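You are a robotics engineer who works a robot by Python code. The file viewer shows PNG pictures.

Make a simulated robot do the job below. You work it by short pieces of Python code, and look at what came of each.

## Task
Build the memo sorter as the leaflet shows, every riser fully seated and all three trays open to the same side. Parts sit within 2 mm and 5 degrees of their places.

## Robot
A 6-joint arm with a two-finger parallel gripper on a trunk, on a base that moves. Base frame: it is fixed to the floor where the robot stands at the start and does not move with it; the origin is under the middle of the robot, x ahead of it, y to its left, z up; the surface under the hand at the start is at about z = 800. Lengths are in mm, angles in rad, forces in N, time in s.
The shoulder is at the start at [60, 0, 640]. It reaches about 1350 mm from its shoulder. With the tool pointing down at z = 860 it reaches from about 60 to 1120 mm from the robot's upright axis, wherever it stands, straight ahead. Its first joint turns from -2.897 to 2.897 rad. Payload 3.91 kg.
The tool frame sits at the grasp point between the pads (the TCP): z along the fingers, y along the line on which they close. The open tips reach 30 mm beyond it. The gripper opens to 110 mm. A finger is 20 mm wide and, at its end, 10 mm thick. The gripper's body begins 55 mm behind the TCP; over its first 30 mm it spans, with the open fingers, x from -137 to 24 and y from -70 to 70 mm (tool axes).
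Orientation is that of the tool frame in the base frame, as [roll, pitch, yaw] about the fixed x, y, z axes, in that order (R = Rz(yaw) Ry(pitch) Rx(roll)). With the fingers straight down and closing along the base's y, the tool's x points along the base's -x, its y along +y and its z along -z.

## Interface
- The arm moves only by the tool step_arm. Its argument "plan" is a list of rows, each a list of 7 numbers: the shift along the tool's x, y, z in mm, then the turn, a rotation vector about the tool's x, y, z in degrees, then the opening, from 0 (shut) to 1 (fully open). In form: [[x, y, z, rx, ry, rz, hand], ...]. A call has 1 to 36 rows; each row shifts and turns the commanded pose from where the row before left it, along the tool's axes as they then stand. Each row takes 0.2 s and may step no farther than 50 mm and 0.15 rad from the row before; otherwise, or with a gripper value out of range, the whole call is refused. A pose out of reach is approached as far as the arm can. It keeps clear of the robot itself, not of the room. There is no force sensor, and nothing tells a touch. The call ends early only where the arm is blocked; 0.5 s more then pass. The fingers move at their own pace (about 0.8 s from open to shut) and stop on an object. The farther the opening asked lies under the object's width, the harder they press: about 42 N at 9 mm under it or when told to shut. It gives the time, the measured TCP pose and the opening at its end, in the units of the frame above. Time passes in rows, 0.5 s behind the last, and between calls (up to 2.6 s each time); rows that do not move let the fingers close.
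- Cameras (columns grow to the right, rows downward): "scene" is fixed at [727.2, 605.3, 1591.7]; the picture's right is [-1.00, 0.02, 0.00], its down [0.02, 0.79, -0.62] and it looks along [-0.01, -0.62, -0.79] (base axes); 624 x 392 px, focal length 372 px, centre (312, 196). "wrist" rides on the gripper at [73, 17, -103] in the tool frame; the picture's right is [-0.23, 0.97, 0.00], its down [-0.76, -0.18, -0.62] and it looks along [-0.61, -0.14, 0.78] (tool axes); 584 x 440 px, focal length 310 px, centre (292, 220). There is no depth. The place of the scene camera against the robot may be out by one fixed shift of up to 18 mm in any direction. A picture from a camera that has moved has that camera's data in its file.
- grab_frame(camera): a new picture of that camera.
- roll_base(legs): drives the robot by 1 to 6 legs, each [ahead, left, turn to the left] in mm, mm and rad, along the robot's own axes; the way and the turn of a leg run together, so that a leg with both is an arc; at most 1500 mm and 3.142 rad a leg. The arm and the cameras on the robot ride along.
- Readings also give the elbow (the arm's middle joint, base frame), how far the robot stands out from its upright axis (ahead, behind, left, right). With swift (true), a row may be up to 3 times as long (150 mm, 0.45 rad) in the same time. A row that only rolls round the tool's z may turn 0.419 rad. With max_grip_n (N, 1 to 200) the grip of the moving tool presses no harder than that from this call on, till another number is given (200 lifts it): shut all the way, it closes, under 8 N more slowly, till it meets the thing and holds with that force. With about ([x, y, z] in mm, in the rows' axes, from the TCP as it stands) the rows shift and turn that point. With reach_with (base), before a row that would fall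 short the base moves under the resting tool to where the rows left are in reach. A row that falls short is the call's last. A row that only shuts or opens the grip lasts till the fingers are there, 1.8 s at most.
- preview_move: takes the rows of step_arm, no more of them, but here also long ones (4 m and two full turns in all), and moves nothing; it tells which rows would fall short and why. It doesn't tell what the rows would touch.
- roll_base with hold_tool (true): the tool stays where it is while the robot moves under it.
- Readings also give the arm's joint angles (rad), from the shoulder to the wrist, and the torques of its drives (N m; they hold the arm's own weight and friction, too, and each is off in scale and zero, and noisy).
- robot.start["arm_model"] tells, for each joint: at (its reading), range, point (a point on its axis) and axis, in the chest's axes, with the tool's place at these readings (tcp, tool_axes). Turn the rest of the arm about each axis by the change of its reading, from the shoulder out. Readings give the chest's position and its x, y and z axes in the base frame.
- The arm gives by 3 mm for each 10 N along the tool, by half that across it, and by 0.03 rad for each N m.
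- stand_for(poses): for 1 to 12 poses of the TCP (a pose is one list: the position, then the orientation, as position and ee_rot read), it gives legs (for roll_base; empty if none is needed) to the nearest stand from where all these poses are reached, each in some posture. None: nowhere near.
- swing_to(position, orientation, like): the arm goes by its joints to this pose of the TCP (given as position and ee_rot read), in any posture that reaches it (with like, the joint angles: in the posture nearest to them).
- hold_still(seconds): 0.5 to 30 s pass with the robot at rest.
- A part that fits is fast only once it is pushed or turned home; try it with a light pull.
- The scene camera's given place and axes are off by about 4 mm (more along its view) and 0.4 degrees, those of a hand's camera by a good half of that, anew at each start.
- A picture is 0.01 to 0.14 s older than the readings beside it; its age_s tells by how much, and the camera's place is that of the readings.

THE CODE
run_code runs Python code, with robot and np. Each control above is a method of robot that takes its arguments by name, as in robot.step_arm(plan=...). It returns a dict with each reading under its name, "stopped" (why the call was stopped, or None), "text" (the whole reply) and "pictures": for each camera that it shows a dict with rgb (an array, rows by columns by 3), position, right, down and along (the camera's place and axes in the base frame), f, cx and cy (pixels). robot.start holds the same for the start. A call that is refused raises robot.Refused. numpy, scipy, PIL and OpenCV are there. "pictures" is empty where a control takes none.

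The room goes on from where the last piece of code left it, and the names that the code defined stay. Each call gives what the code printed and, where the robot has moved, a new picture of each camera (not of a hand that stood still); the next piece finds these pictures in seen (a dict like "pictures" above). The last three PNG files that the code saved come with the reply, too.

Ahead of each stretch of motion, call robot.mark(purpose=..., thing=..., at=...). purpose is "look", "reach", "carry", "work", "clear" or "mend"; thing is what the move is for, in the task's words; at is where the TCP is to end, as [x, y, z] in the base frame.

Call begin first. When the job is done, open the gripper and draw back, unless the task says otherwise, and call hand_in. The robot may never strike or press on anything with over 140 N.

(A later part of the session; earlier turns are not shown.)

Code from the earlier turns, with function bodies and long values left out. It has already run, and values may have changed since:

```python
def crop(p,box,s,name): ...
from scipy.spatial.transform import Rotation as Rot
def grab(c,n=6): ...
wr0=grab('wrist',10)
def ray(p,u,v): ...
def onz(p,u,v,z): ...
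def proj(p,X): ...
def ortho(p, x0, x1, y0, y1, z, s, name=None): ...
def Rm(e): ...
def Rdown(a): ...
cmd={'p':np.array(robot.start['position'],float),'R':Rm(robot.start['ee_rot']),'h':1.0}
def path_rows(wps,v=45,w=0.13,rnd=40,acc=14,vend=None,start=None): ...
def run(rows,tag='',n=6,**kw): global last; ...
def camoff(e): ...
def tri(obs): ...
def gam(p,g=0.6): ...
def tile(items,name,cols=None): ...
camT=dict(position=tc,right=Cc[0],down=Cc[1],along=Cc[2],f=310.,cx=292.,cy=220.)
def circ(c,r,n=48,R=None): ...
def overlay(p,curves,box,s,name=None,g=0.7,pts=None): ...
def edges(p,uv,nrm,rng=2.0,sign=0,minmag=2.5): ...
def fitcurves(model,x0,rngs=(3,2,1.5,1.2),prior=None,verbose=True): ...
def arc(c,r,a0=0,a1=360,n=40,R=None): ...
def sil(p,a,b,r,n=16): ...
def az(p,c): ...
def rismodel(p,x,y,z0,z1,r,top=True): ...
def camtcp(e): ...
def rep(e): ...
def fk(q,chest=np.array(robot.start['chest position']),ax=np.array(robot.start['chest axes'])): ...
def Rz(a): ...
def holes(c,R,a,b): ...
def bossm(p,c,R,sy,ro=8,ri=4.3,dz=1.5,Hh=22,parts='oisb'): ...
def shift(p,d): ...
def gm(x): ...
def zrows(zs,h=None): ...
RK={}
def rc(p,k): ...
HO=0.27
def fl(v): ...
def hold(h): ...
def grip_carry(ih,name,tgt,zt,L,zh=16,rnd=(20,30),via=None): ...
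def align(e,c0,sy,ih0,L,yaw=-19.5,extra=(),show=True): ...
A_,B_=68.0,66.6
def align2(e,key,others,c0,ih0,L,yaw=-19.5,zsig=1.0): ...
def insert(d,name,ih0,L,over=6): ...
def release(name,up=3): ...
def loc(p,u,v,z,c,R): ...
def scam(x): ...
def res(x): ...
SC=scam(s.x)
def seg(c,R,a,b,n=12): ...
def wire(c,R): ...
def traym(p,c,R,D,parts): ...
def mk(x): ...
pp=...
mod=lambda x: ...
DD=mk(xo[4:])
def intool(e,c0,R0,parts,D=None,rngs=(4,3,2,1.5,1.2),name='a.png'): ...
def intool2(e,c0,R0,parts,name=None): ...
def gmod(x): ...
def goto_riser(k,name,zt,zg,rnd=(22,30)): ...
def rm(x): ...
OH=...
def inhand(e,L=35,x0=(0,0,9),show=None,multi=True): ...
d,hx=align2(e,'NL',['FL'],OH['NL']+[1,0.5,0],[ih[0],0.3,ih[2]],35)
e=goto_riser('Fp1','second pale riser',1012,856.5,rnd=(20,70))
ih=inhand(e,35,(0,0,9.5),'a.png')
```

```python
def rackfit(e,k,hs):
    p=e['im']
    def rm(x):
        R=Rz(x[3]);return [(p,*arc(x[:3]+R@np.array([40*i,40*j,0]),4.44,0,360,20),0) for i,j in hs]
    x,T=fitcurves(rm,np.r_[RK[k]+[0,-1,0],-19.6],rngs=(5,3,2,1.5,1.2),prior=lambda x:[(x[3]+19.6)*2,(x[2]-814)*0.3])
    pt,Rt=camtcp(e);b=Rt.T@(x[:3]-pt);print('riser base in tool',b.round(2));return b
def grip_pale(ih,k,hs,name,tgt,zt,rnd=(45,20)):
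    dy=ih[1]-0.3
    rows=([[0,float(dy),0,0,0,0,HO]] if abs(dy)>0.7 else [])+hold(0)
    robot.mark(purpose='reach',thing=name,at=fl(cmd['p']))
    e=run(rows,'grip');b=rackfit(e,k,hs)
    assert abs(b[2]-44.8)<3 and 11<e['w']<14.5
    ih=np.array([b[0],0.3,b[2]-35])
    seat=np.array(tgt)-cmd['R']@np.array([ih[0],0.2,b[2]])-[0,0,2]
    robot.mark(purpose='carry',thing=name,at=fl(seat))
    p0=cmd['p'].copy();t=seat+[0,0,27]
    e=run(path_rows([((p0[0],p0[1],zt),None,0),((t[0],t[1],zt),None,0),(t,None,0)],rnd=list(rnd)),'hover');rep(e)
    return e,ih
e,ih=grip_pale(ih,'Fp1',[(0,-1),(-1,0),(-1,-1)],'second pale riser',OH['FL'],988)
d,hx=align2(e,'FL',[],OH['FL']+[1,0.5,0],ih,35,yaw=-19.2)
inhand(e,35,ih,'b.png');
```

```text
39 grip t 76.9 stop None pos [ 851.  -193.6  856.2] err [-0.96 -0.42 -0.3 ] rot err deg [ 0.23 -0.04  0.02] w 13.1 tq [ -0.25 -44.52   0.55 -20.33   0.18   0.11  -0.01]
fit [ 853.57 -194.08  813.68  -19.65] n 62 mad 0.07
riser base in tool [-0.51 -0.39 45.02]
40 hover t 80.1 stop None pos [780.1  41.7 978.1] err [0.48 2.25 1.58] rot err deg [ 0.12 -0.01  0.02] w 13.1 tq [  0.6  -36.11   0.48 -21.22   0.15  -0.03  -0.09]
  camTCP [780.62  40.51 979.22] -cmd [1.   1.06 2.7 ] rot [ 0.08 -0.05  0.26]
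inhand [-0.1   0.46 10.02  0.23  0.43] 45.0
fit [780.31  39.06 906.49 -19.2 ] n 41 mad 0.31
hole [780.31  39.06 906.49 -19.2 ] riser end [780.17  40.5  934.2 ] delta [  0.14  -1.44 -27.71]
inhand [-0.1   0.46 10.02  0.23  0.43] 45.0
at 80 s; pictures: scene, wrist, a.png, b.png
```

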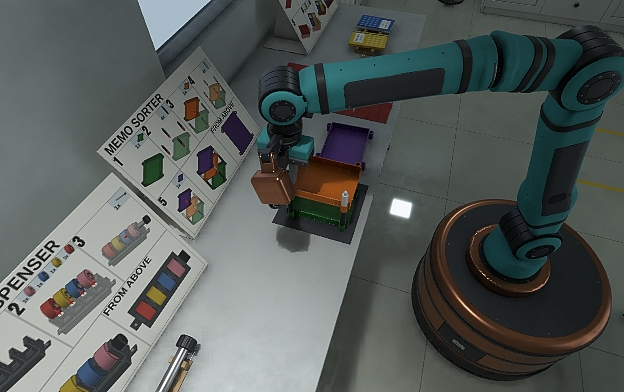

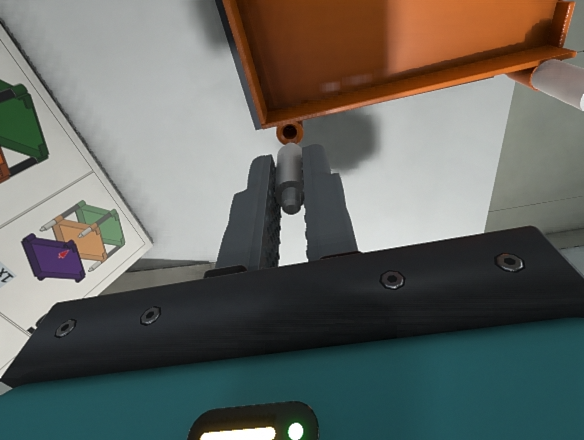

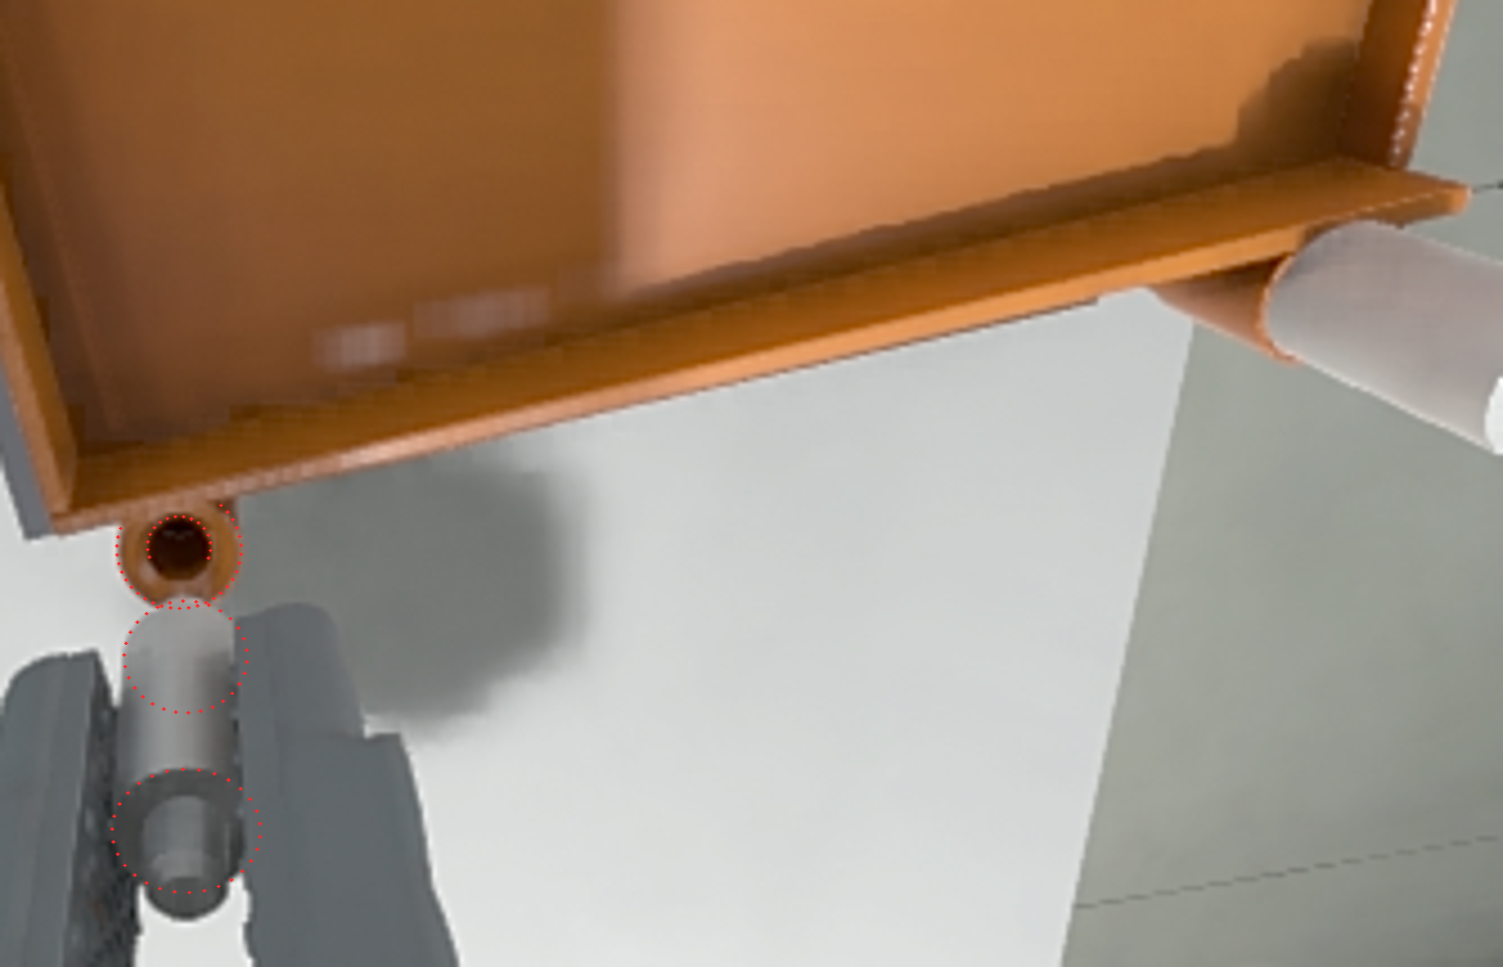

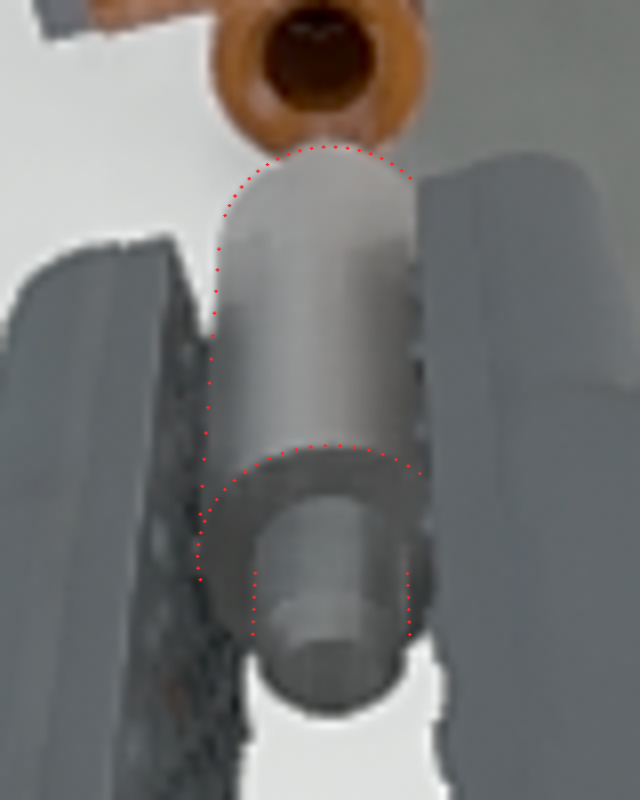

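```python
e=insert(np.array([0.0,-1.7,-27.3]),'second pale riser',ih,35,over=5)
crop(gam(e['im']),(250,115,335,225),7,'a.png')
```

```text
41 press t 81.7 stop None pos [780.5  38.3 950.8] err [0.88 0.55 6.58] rot err deg [ 0.13 -0.14  0.08] w 13.1 tq [  0.8  -27.22   0.24 -14.19  -0.12   0.31  -0.05]
  camTCP [780.24  37.43 953.26] -cmd [ 0.62 -0.32  9.04] rot [ 0.06 -0.15  0.21]
inhand [-0.12  0.47 10.02  0.28  0.29] 42.8
at 82 s; pictures: scene, wrist, a.png
```

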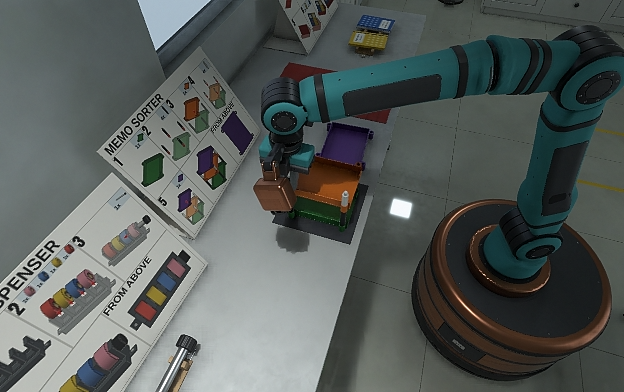

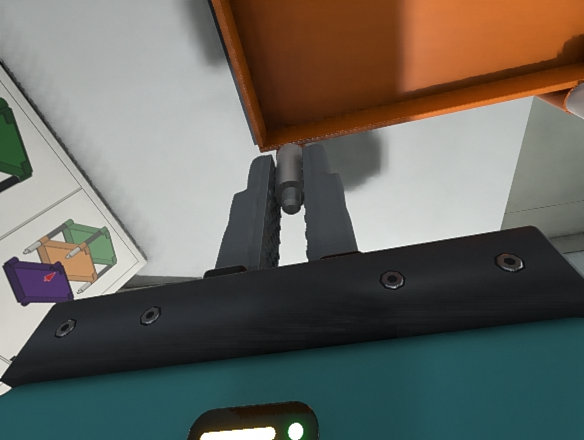

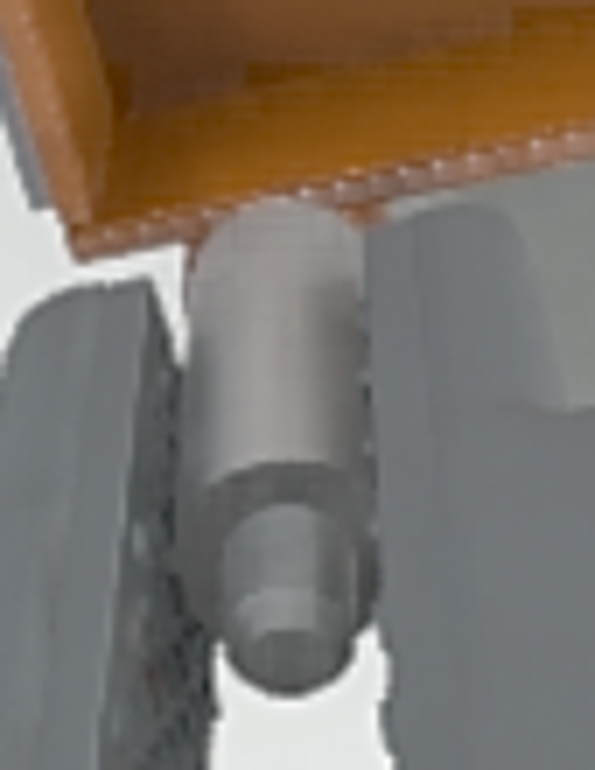

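```python
release('second pale riser')
e=goto_riser('Np4','third pale riser',1012,856.5,rnd=(20,70))
ih=inhand(e,35,(0,0,9.7),'a.png')
crop(gam(e['sc']),(265,130,385,245),9,'b.png')
```

```text
42 release t 82.4 stop None pos [780.2  37.9 947.9] err [0.58 0.15 0.68] rot err deg [ 0.17 -0.02  0.08] w 30.2 tq [  0.69 -36.2    0.49 -21.78   0.12   0.09  -0.09]
43 at Np4 t 86.5 stop None pos [ 775.3 -292.1  855.7] err [ 1.11  0.85 -0.8 ] rot err deg [ 0.17 -0.02  0.08] w 30.2 tq [ -0.18 -41.91   0.62 -20.87   0.15   0.05  -0.01]
  camTCP [ 774.84 -293.05  859.4 ] -cmd [ 0.65 -0.1   2.9 ] rot [ 0.11 -0.11  0.25]
inhand [0.44 0.61 9.7  0.67 0.54] 54.3
at 86 s; pictures: scene, wrist, a.png, b.png
```

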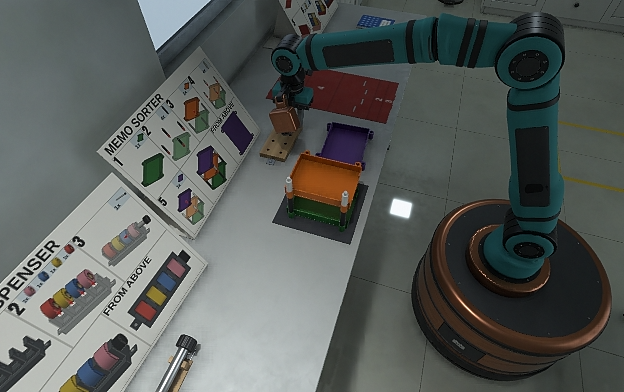

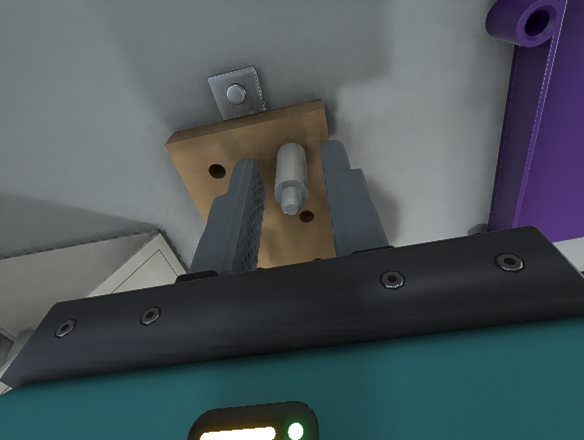

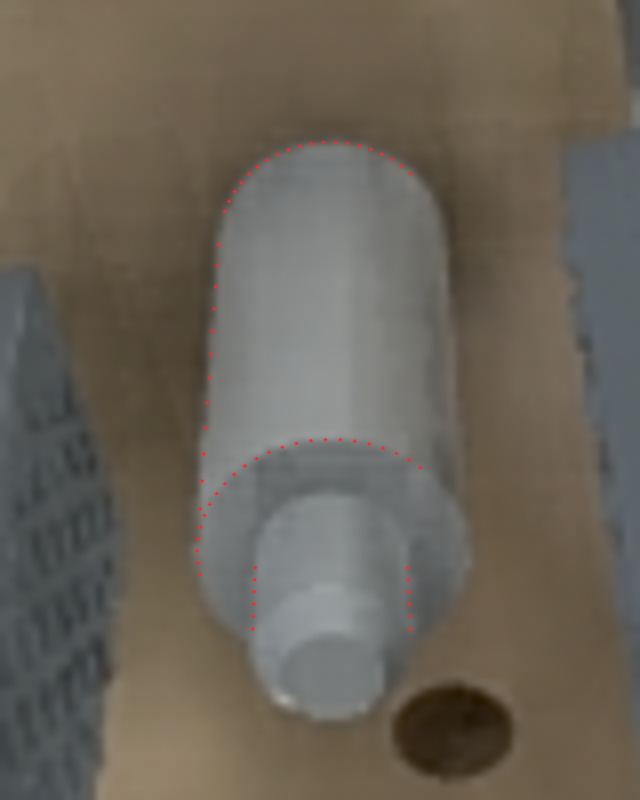

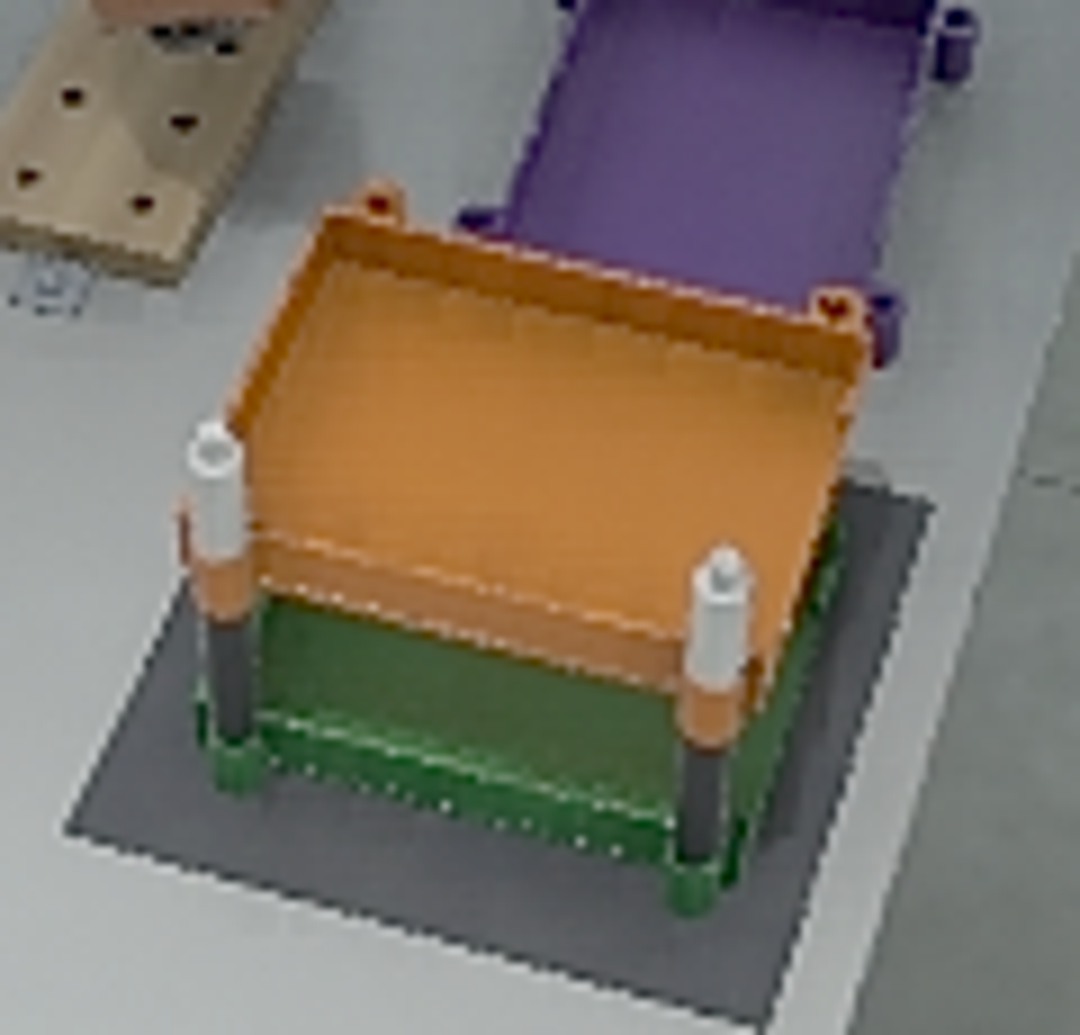

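```python
rackfit(e,'Np4',[(1,0),(0,1)])
e,ih=grip_pale(ih,'Np4',[(1,0)],'third pale riser',OH['NR'],988,rnd=(70,20))
d,hx=align2(e,'NR',['FR'],OH['NR']+[1,0.5,0],ih,35,yaw=-19.2)
inhand(e,35,ih,'b.png');
overlay(e['im'],[circ(h,8) for h in holes(hx[:3]-Rz(hx[3])@[-A_,-B_,0],Rz(hx[3]),A_,B_).values()],(0,50,380,280),4,'a.png');
```

```text
fit [ 774.01 -293.55  815.55  -19.66] n 42 mad 0.08
riser base in tool [ 0.85  0.68 43.84]
44 grip t 87.0 stop None pos [ 775.1 -291.9  856.1] err [ 0.91  1.05 -0.4 ] rot err deg [0.25 0.01 0.08] w 13.0 tq [  0.02 -41.2    0.55 -21.18   0.27   0.13  -0.07]
fit [ 774.73 -293.58  814.24  -19.6 ] n 22 mad 0.05
riser base in tool [ 0.83 -0.23 45.57]
45 hover t 90.8 stop None pos [608.  -41.1 980. ] err [-0.36  0.18  2.93] rot err deg [0.25 0.01 0.08] w 13.0 tq [  0.15 -19.83   0.4  -21.18   0.17   0.    -0.06]
  camTCP [607.83 -42.58 980.2 ] -cmd [-0.54 -1.3   3.13] rot [ 0.23 -0.07  0.19]
inhand [ 0.43  0.12 10.57  1.18  0.18] 40.7
fit [607.82 -42.54 907.55 -19.25] n 144 mad 0.19
hole [607.82 -42.54 907.55 -19.25] riser end [607.32 -43.46 934.62] delta [  0.49   0.92 -27.07]
inhand [ 0.43  0.12 10.57  1.18  0.18] 40.7
at 91 s; pictures: scene, wrist, b.png, a.png
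```

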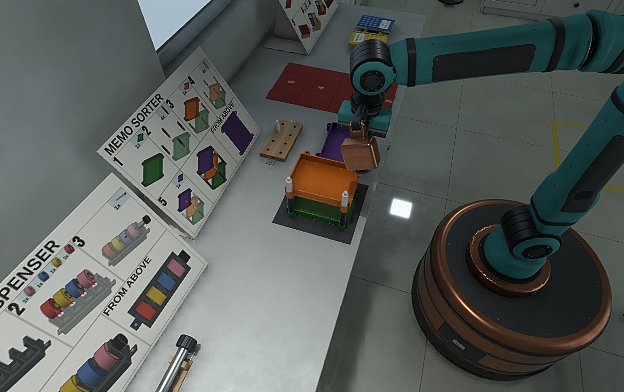

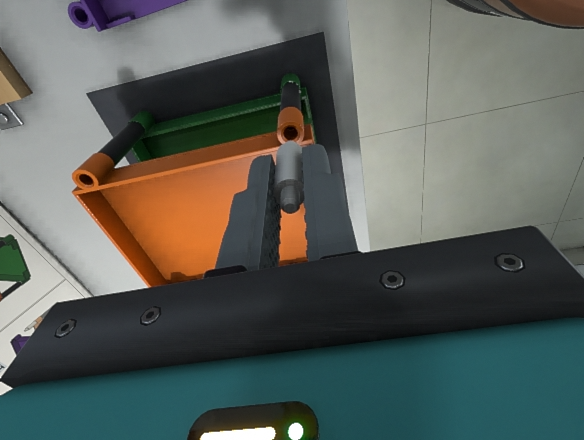

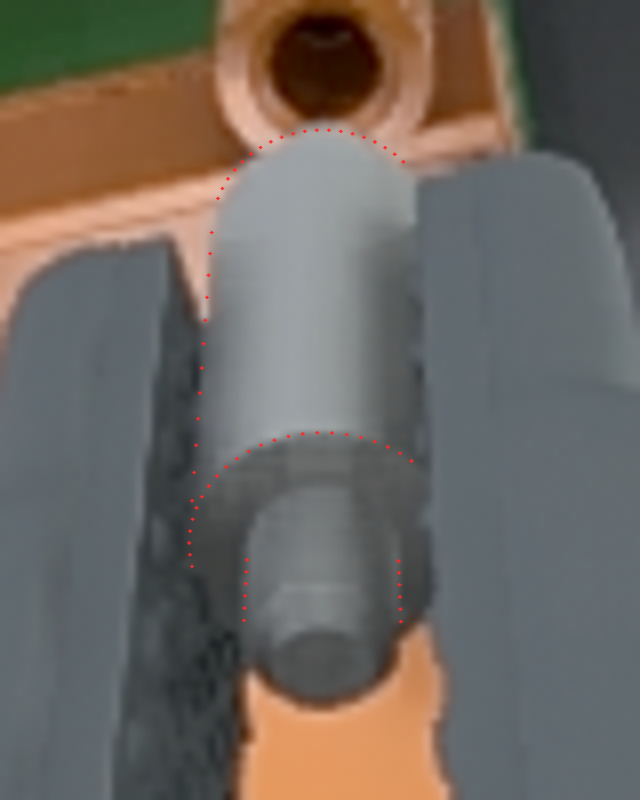

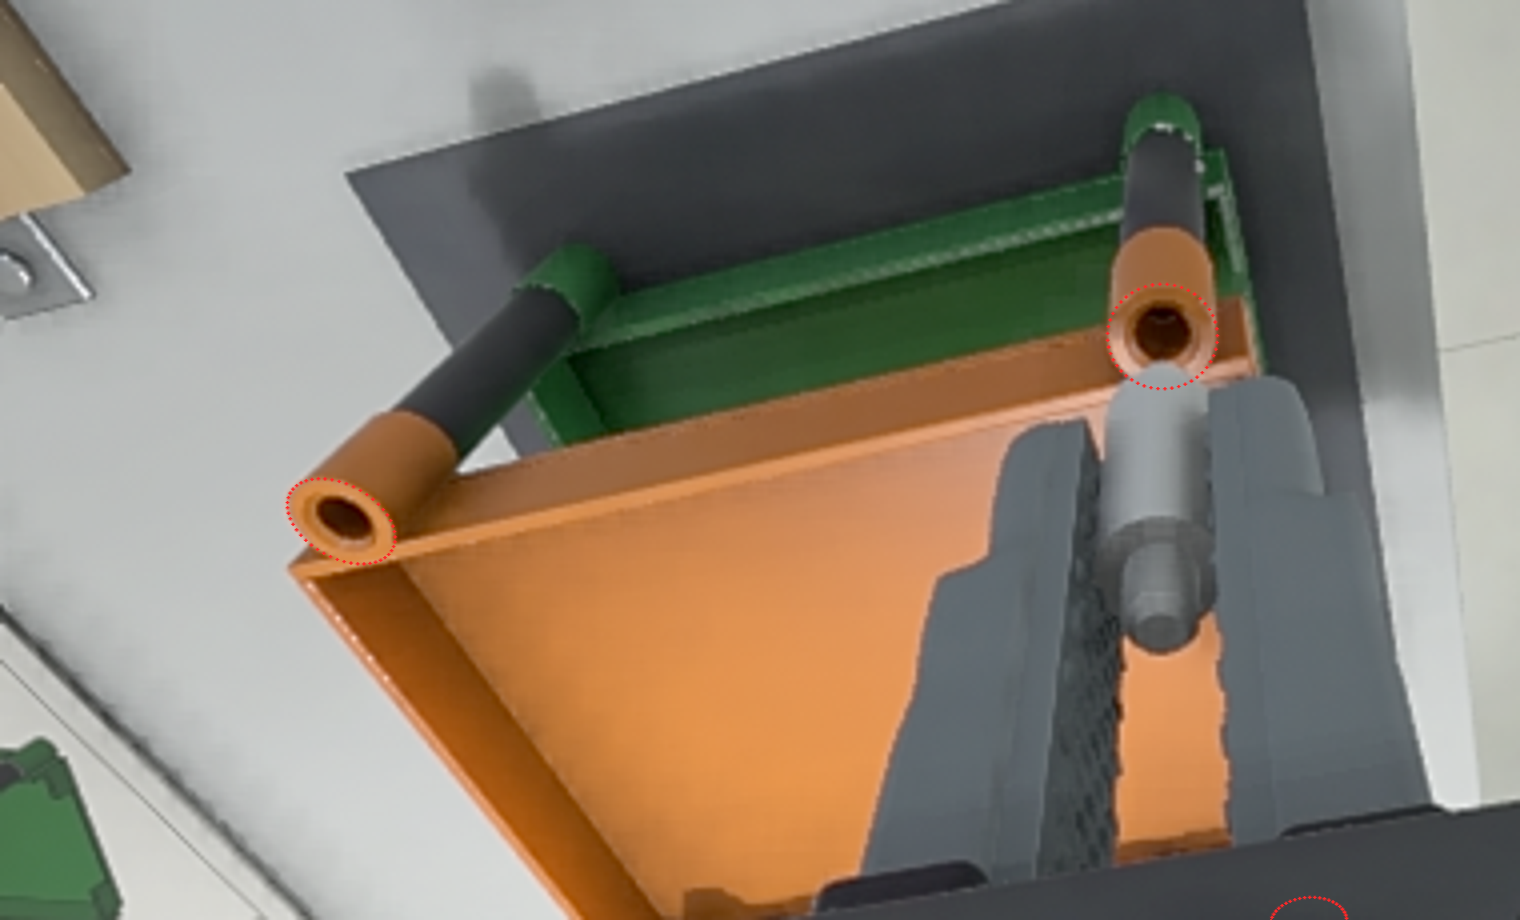

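```python
e=insert(np.array([0.5,0.9,-27.7]),'third pale riser',ih,35,over=5)
crop(gam(e['im']),(250,105,335,225),7,'a.png')
```

```text
46 press t 92.3 stop None pos [608.7 -40.  950.5] err [-0.16  0.38  6.13] rot err deg [ 0.   -0.16  0.08] w 13.0 tq [  0.4  -14.51   0.58 -16.08   0.23   0.09  -0.09]
  camTCP [610.05 -41.5  950.78] -cmd [ 1.18 -1.11  6.41] rot [ 0.24 -0.16  0.14]
inhand [ 0.45  0.1  10.57  0.83  0.08] 54.8
at 92 s; pictures: scene, wrist, a.png
```

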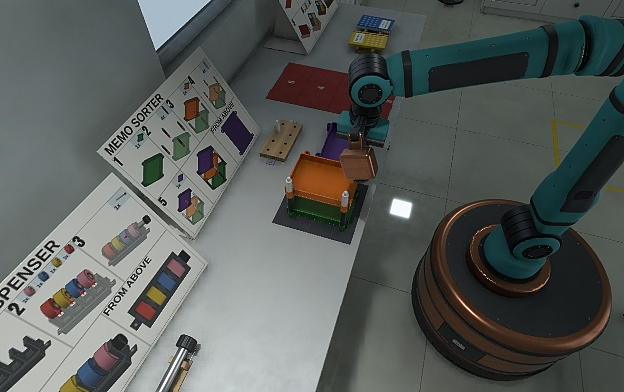

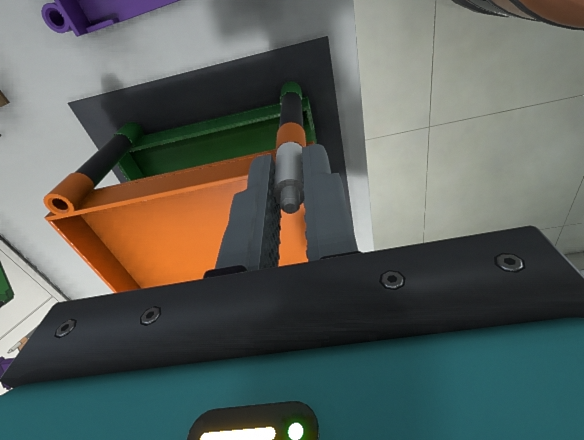

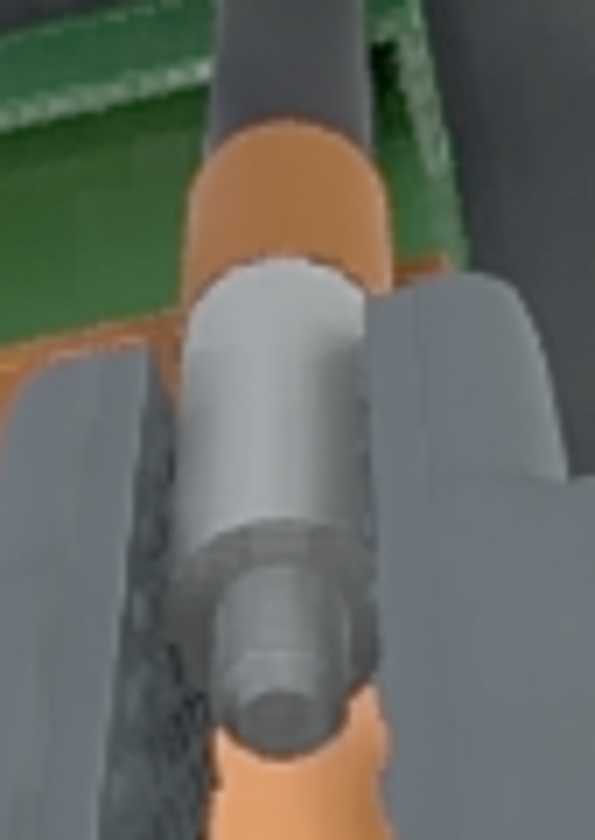

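```python
release('third pale riser')
e=goto_riser('Fp3','fourth pale riser',1012,856.5,rnd=(20,70))
b=rackfit(e,'Fp3',[(0,-1),(-1,0),(-1,-1)])
ih=inhand(e,35,(b[0],b[1],b[2]-35),'a.png')
```

```text
47 release t 93.0 stop None pos [608.5 -41.4 948.2] err [-0.36 -1.02  0.83] rot err deg [ 0.04 -0.05  0.08] w 29.6 tq [  0.2  -20.08   0.47 -21.62   0.22   0.12  -0.06]
48 at Fp3 t 96.9 stop None pos [ 826.4 -269.8  858.2] err [ 1.15 -1.21  1.7 ] rot err deg [ 0.15 -0.09  0.08] w 29.6 tq [ -0.2  -45.46   0.42 -20.84   0.18   0.11  -0.06]
  camTCP [ 825.77 -270.75  858.44] -cmd [ 0.52 -2.15  1.94] rot [ 0.23 -0.13  0.25]
fit [ 825.74 -269.09  812.47  -19.62] n 62 mad 0.08
riser base in tool [-1.35  0.61 45.97]
inhand [-1.44  0.6  10.97 -1.28  0.55] 60.5
at 97 s; pictures: scene, wrist, a.png
```

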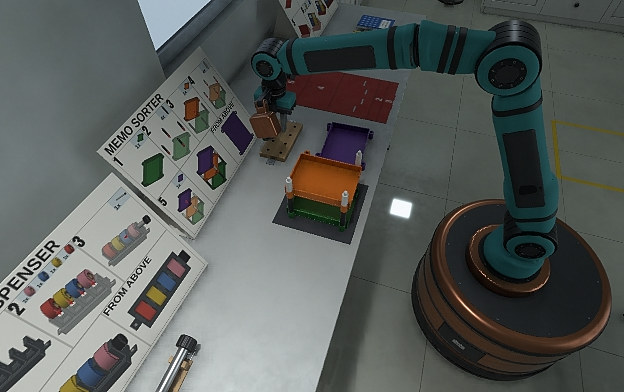

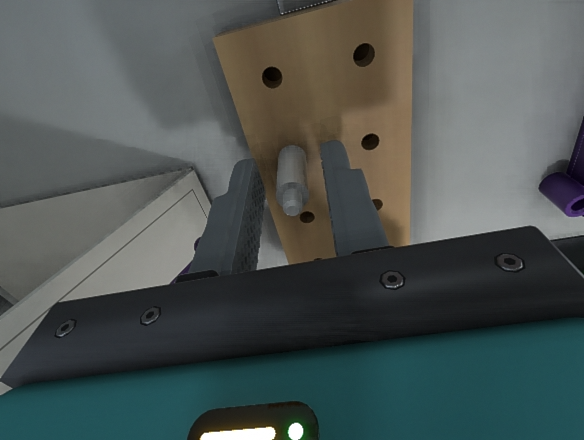

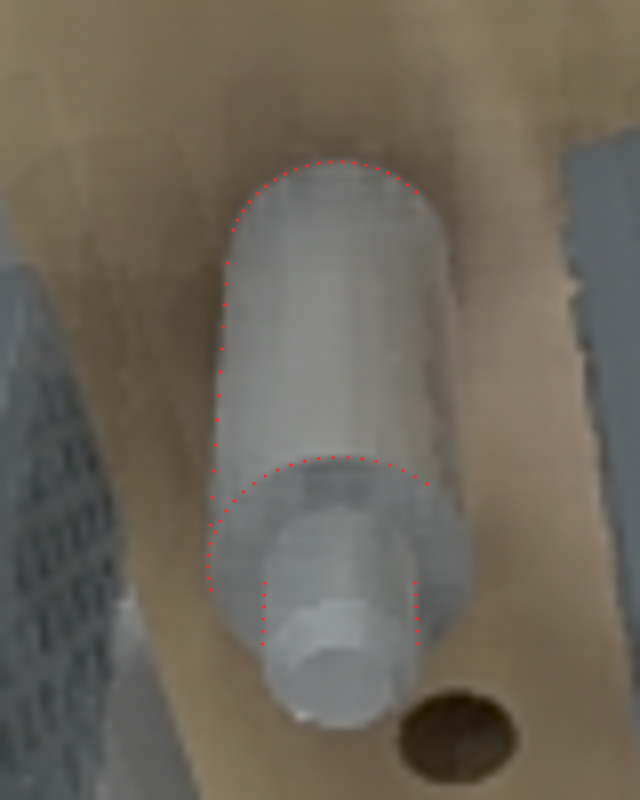

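```python
e,ih=grip_pale(ih,'Fp3',[(0,-1),(-1,0),(-1,-1)],'fourth pale riser',OH['FR'],988,rnd=(70,20))
d,hx=align2(e,'FR',[],OH['FR']+[0.5,0,0.5],ih,35,yaw=-19.2)
inhand(e,35,ih,'b.png');
```

```text
49 grip t 97.5 stop None pos [ 826.4 -269.6  858.6] err [ 1.15 -1.01  2.1 ] rot err deg [ 0.35 -0.03  0.14] w 12.7 tq [  0.24 -44.89   0.26 -21.4    0.25   0.11  -0.06]
fit [ 825.79 -269.29  812.41  -19.61] n 62 mad 0.15
riser base in tool [-0.98  0.28 46.46]
50 hover t 100.0 stop None pos [737.1 -87.  978.4] err [-0.36 -1.41  0.44] rot err deg [ 0.35 -0.03  0.14] w 12.7 tq [  0.45 -32.37   0.51 -21.25   0.28  -0.01  -0.09]
  camTCP [738.21 -86.49 980.95] -cmd [ 0.75 -0.9   3.  ] rot [ 0.26 -0.1   0.25]
inhand [-1.36  0.28 11.45 -0.86  0.37] 45.5
fit [737.58 -86.21 906.49 -19.2 ] n 75 mad 0.22
hole [737.58 -86.21 906.49 -19.2 ] riser end [738.22 -85.34 934.5 ] delta [ -0.64  -0.87 -28.01]
inhand [-1.36  0.28 11.45 -0.86  0.37] 45.5
at 100 s; pictures: scene, wrist, a.png, b.png
```

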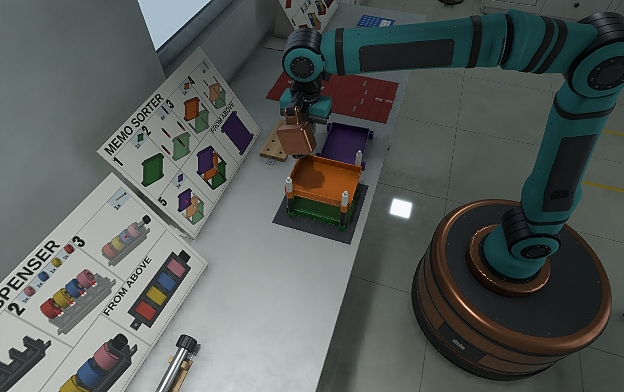

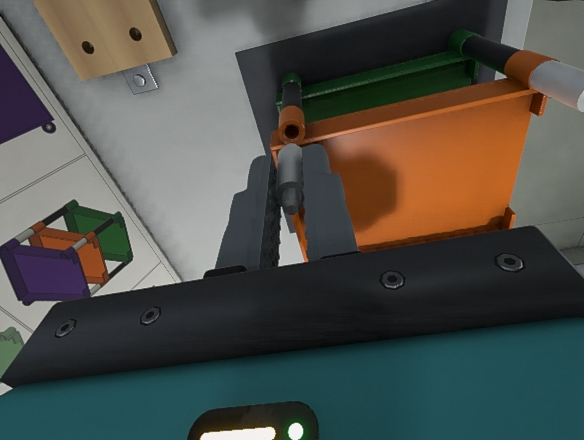

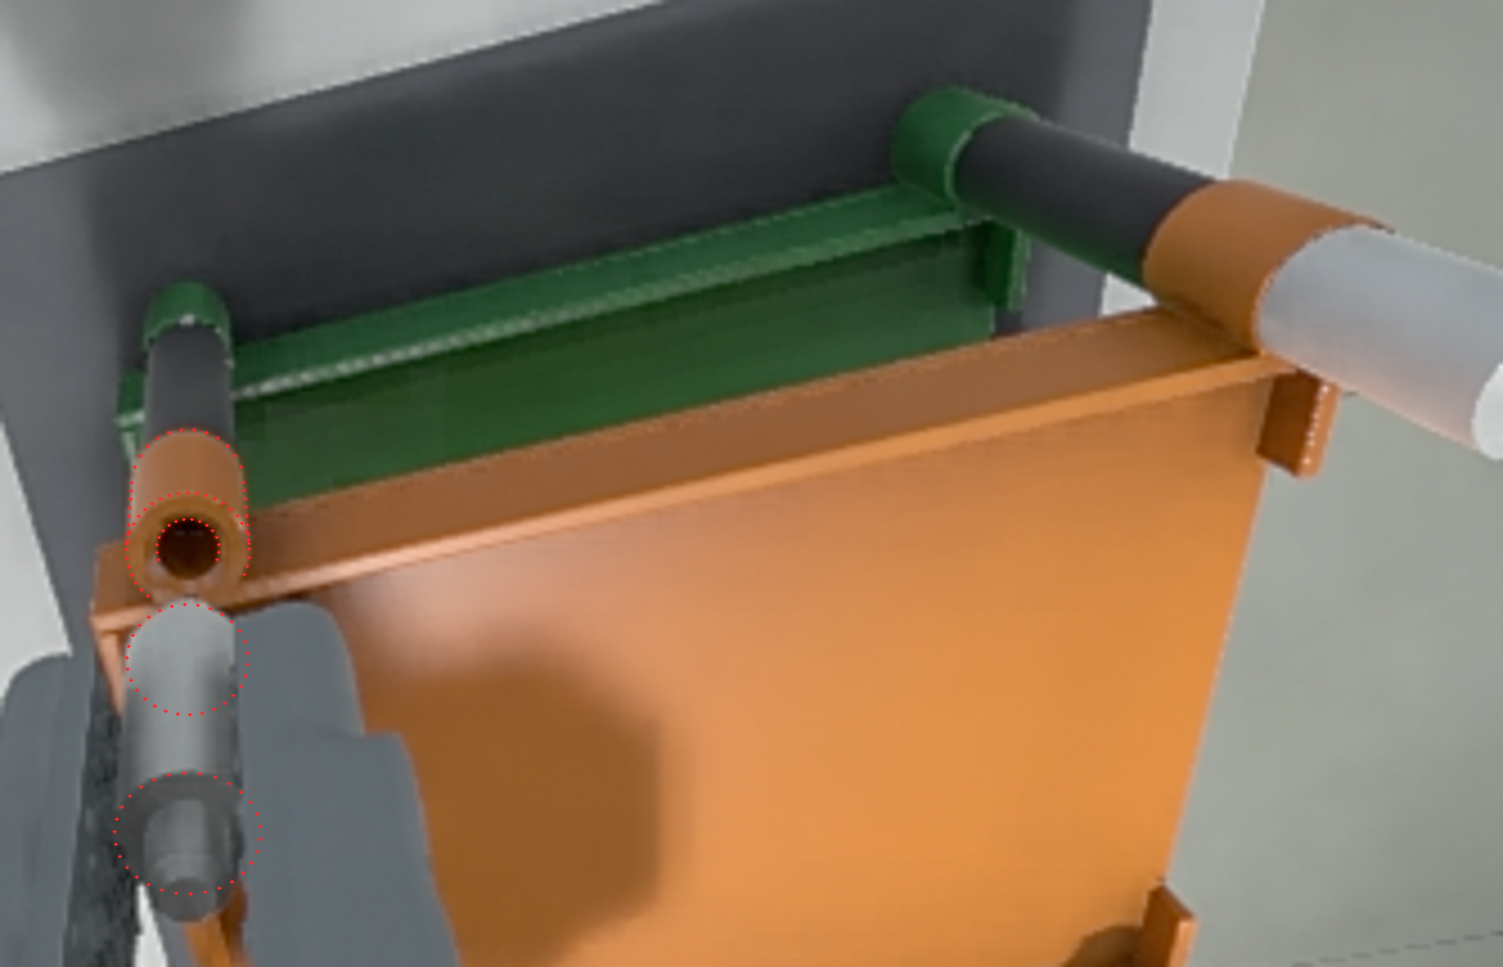

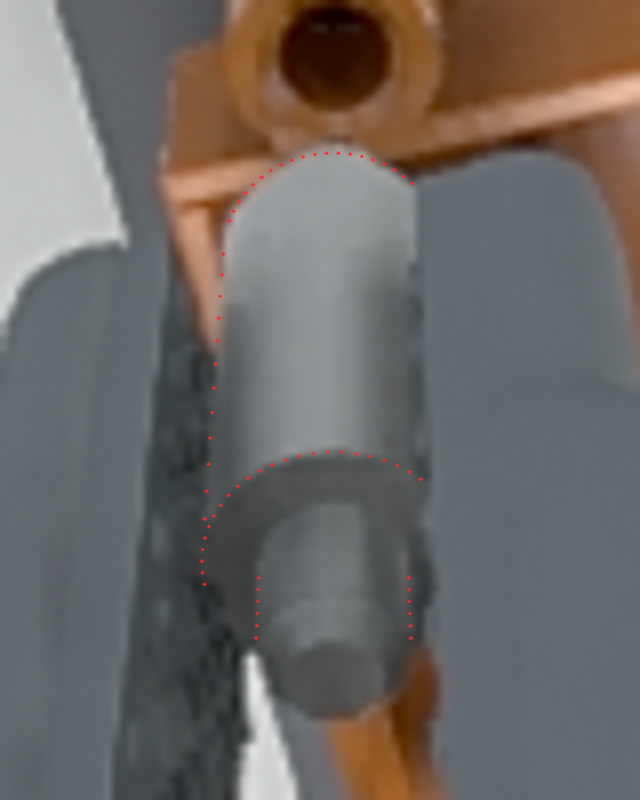

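```python
e=insert(np.array([-0.65,-1.1,-27.5]),'fourth pale riser',ih,35,over=5)
crop(gam(e['im']),(250,65,335,225),6,'a.png')
ppx={'a':(260+150/4,30+141/4),'b':(260+653/4,30+179/4),'c':(260+120/4,30+585/4),'d':(260+521/4,30+606/4)}
P={k:onz(wr0,*v,821.8) for k,v in ppx.items()};print(P)
PC=np.mean(list(P.values()),0);ox=(P['a']+P['c']-P['b']-P['d'])/2;oy=(P['c']+P['d']-P['a']-P['b'])/2
PY=np.degrees(np.arctan2(ox[1],ox[0]));print(PC,np.linalg.norm(ox),np.linalg.norm(oy),PY,np.degrees(np.arctan2(oy[1],oy[0])))
gp=PC+Rz(PY)@[81.3,-34,0];print(gp)
overlay(SC,wire(PC,Rz(PY)),(305,110,385,180),10,'b.png');
```

```text
51 press t 101.5 stop None pos [736.7 -86.5 951.9] err [-0.11  0.19  6.44] rot err deg [ 0.33 -0.27  0.02] w 12.7 tq [ -0.28 -23.69   0.44 -14.54   0.44   0.07  -0.14]
  camTCP [737.74 -86.85 953.55] -cmd [ 0.92 -0.15  8.09] rot [ 0.24 -0.27  0.23]
inhand [-1.33  0.25 11.45 -1.16  0.25] 53.5
{'a': array([ 536.78714634, -253.94351109,  821.8       ]), 'b': array([ 576.69946165, -124.42331081,  821.8       ]), 'c': array([ 665.75818043, -292.80615888,  821.8       ]), 'd': array([ 704.30001765, -163.7644169 ,  821.8       ])}
[ 620.88620152 -208.73434942  821.8       ] 135.10119544194444 134.11264664850412 -106.87910802157857 -16.951371229103042
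[ 564.74521554 -276.65989464  821.8       ]
at 102 s; pictures: scene, wrist, a.png, b.png
```

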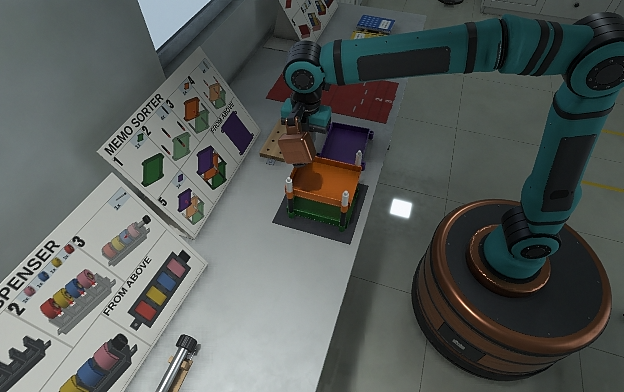

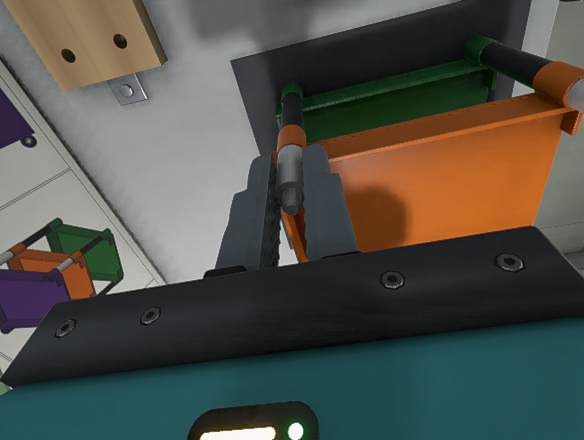

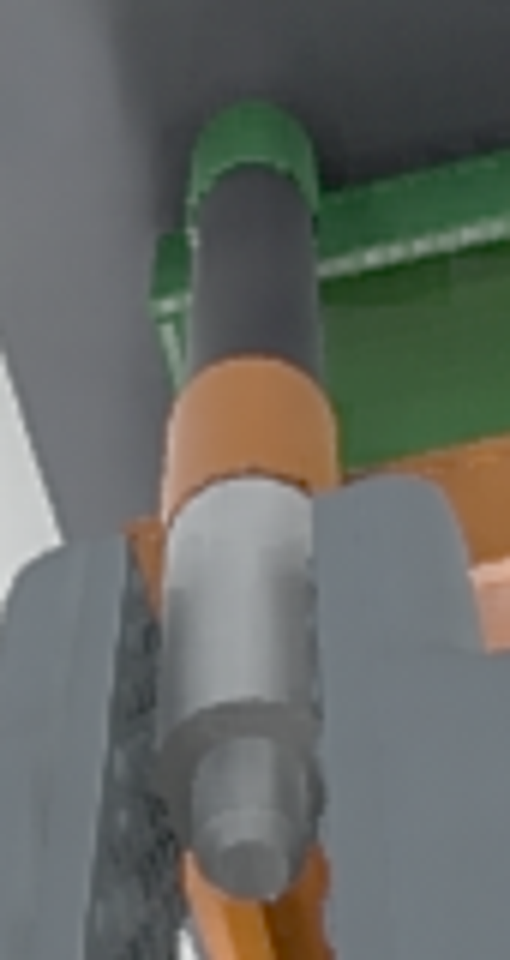

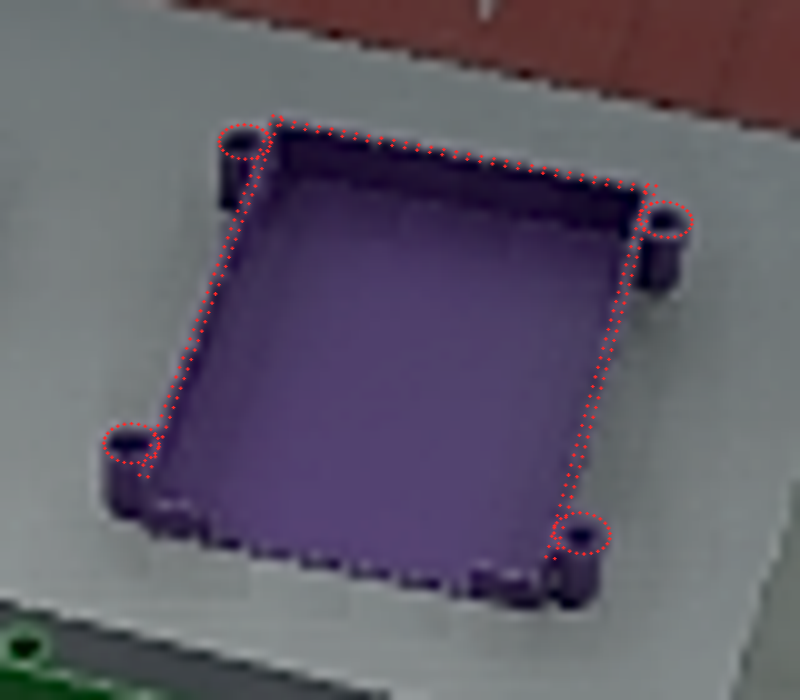

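```python
release('fourth pale riser')
RP=Rdown(PY-90);p0=cmd['p'].copy()
robot.mark(purpose='reach',thing='purple tray',at=fl([gp[0],gp[1],836]))
e=run(path_rows([((p0[0],p0[1],1012),None,HO),((gp[0],gp[1],1012),RP,0.22),((gp[0],gp[1],900),RP,0.22)],rnd=[20,70]),'above purple');rep(e)
wp=e['im']
pp2=dict(pp)
mod=lambda x:traym(wp,x[:3],Rz(x[3]),DD,pp2)
xp,T=fitcurves(mod,np.r_[PC,PY],rngs=(4,3,2,1.5,1.2))
overlay(wp,[m[1] for m in mod(xp)],(264,0,584,260),4.7,'a.png');
pt,Rt=camtcp(e);gpt=xp[:3]+Rz(xp[3])@[81.3,-34,0];gt=Rt.T@(gpt-pt);print('grip point in tool',gt,'yaw',np.degrees(Rot.from_matrix(Rt.T@Rdown(xp[3]-90)).as_rotvec()))
crop(gam(e['sc']),(265,130,385,245),9,'b.png')
```

```text
52 release t 102.2 stop None pos [738.2 -87.  951. ] err [ 1.39 -0.31  2.54] rot err deg [ 0.37 -0.17  0.02] w 29.8 tq [  0.24 -32.13   0.39 -21.54   0.22   0.14  -0.1 ]
53 above purple t 106.1 stop None pos [ 565.7 -276.8  901.3] err [ 0.95 -0.14  1.3 ] rot err deg [ 0.14 -0.04 -0.11] w 24.8 tq [  0.07 -22.89   0.48 -20.89   0.11  -0.11  -0.08]
  camTCP [ 563.71 -275.93  902.58] -cmd [-1.03  0.73  2.58] rot [0.28 0.13 0.04]
fit [ 620.92 -207.97  820.8  -106.78] n 274 mad 0.18
grip point in tool [-1.44153302 -0.048498   81.77153324] yaw [ 0.22929566 -0.20020519 -0.06127263]
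at 106 s; pictures: scene, wrist, a.png, b.png
```

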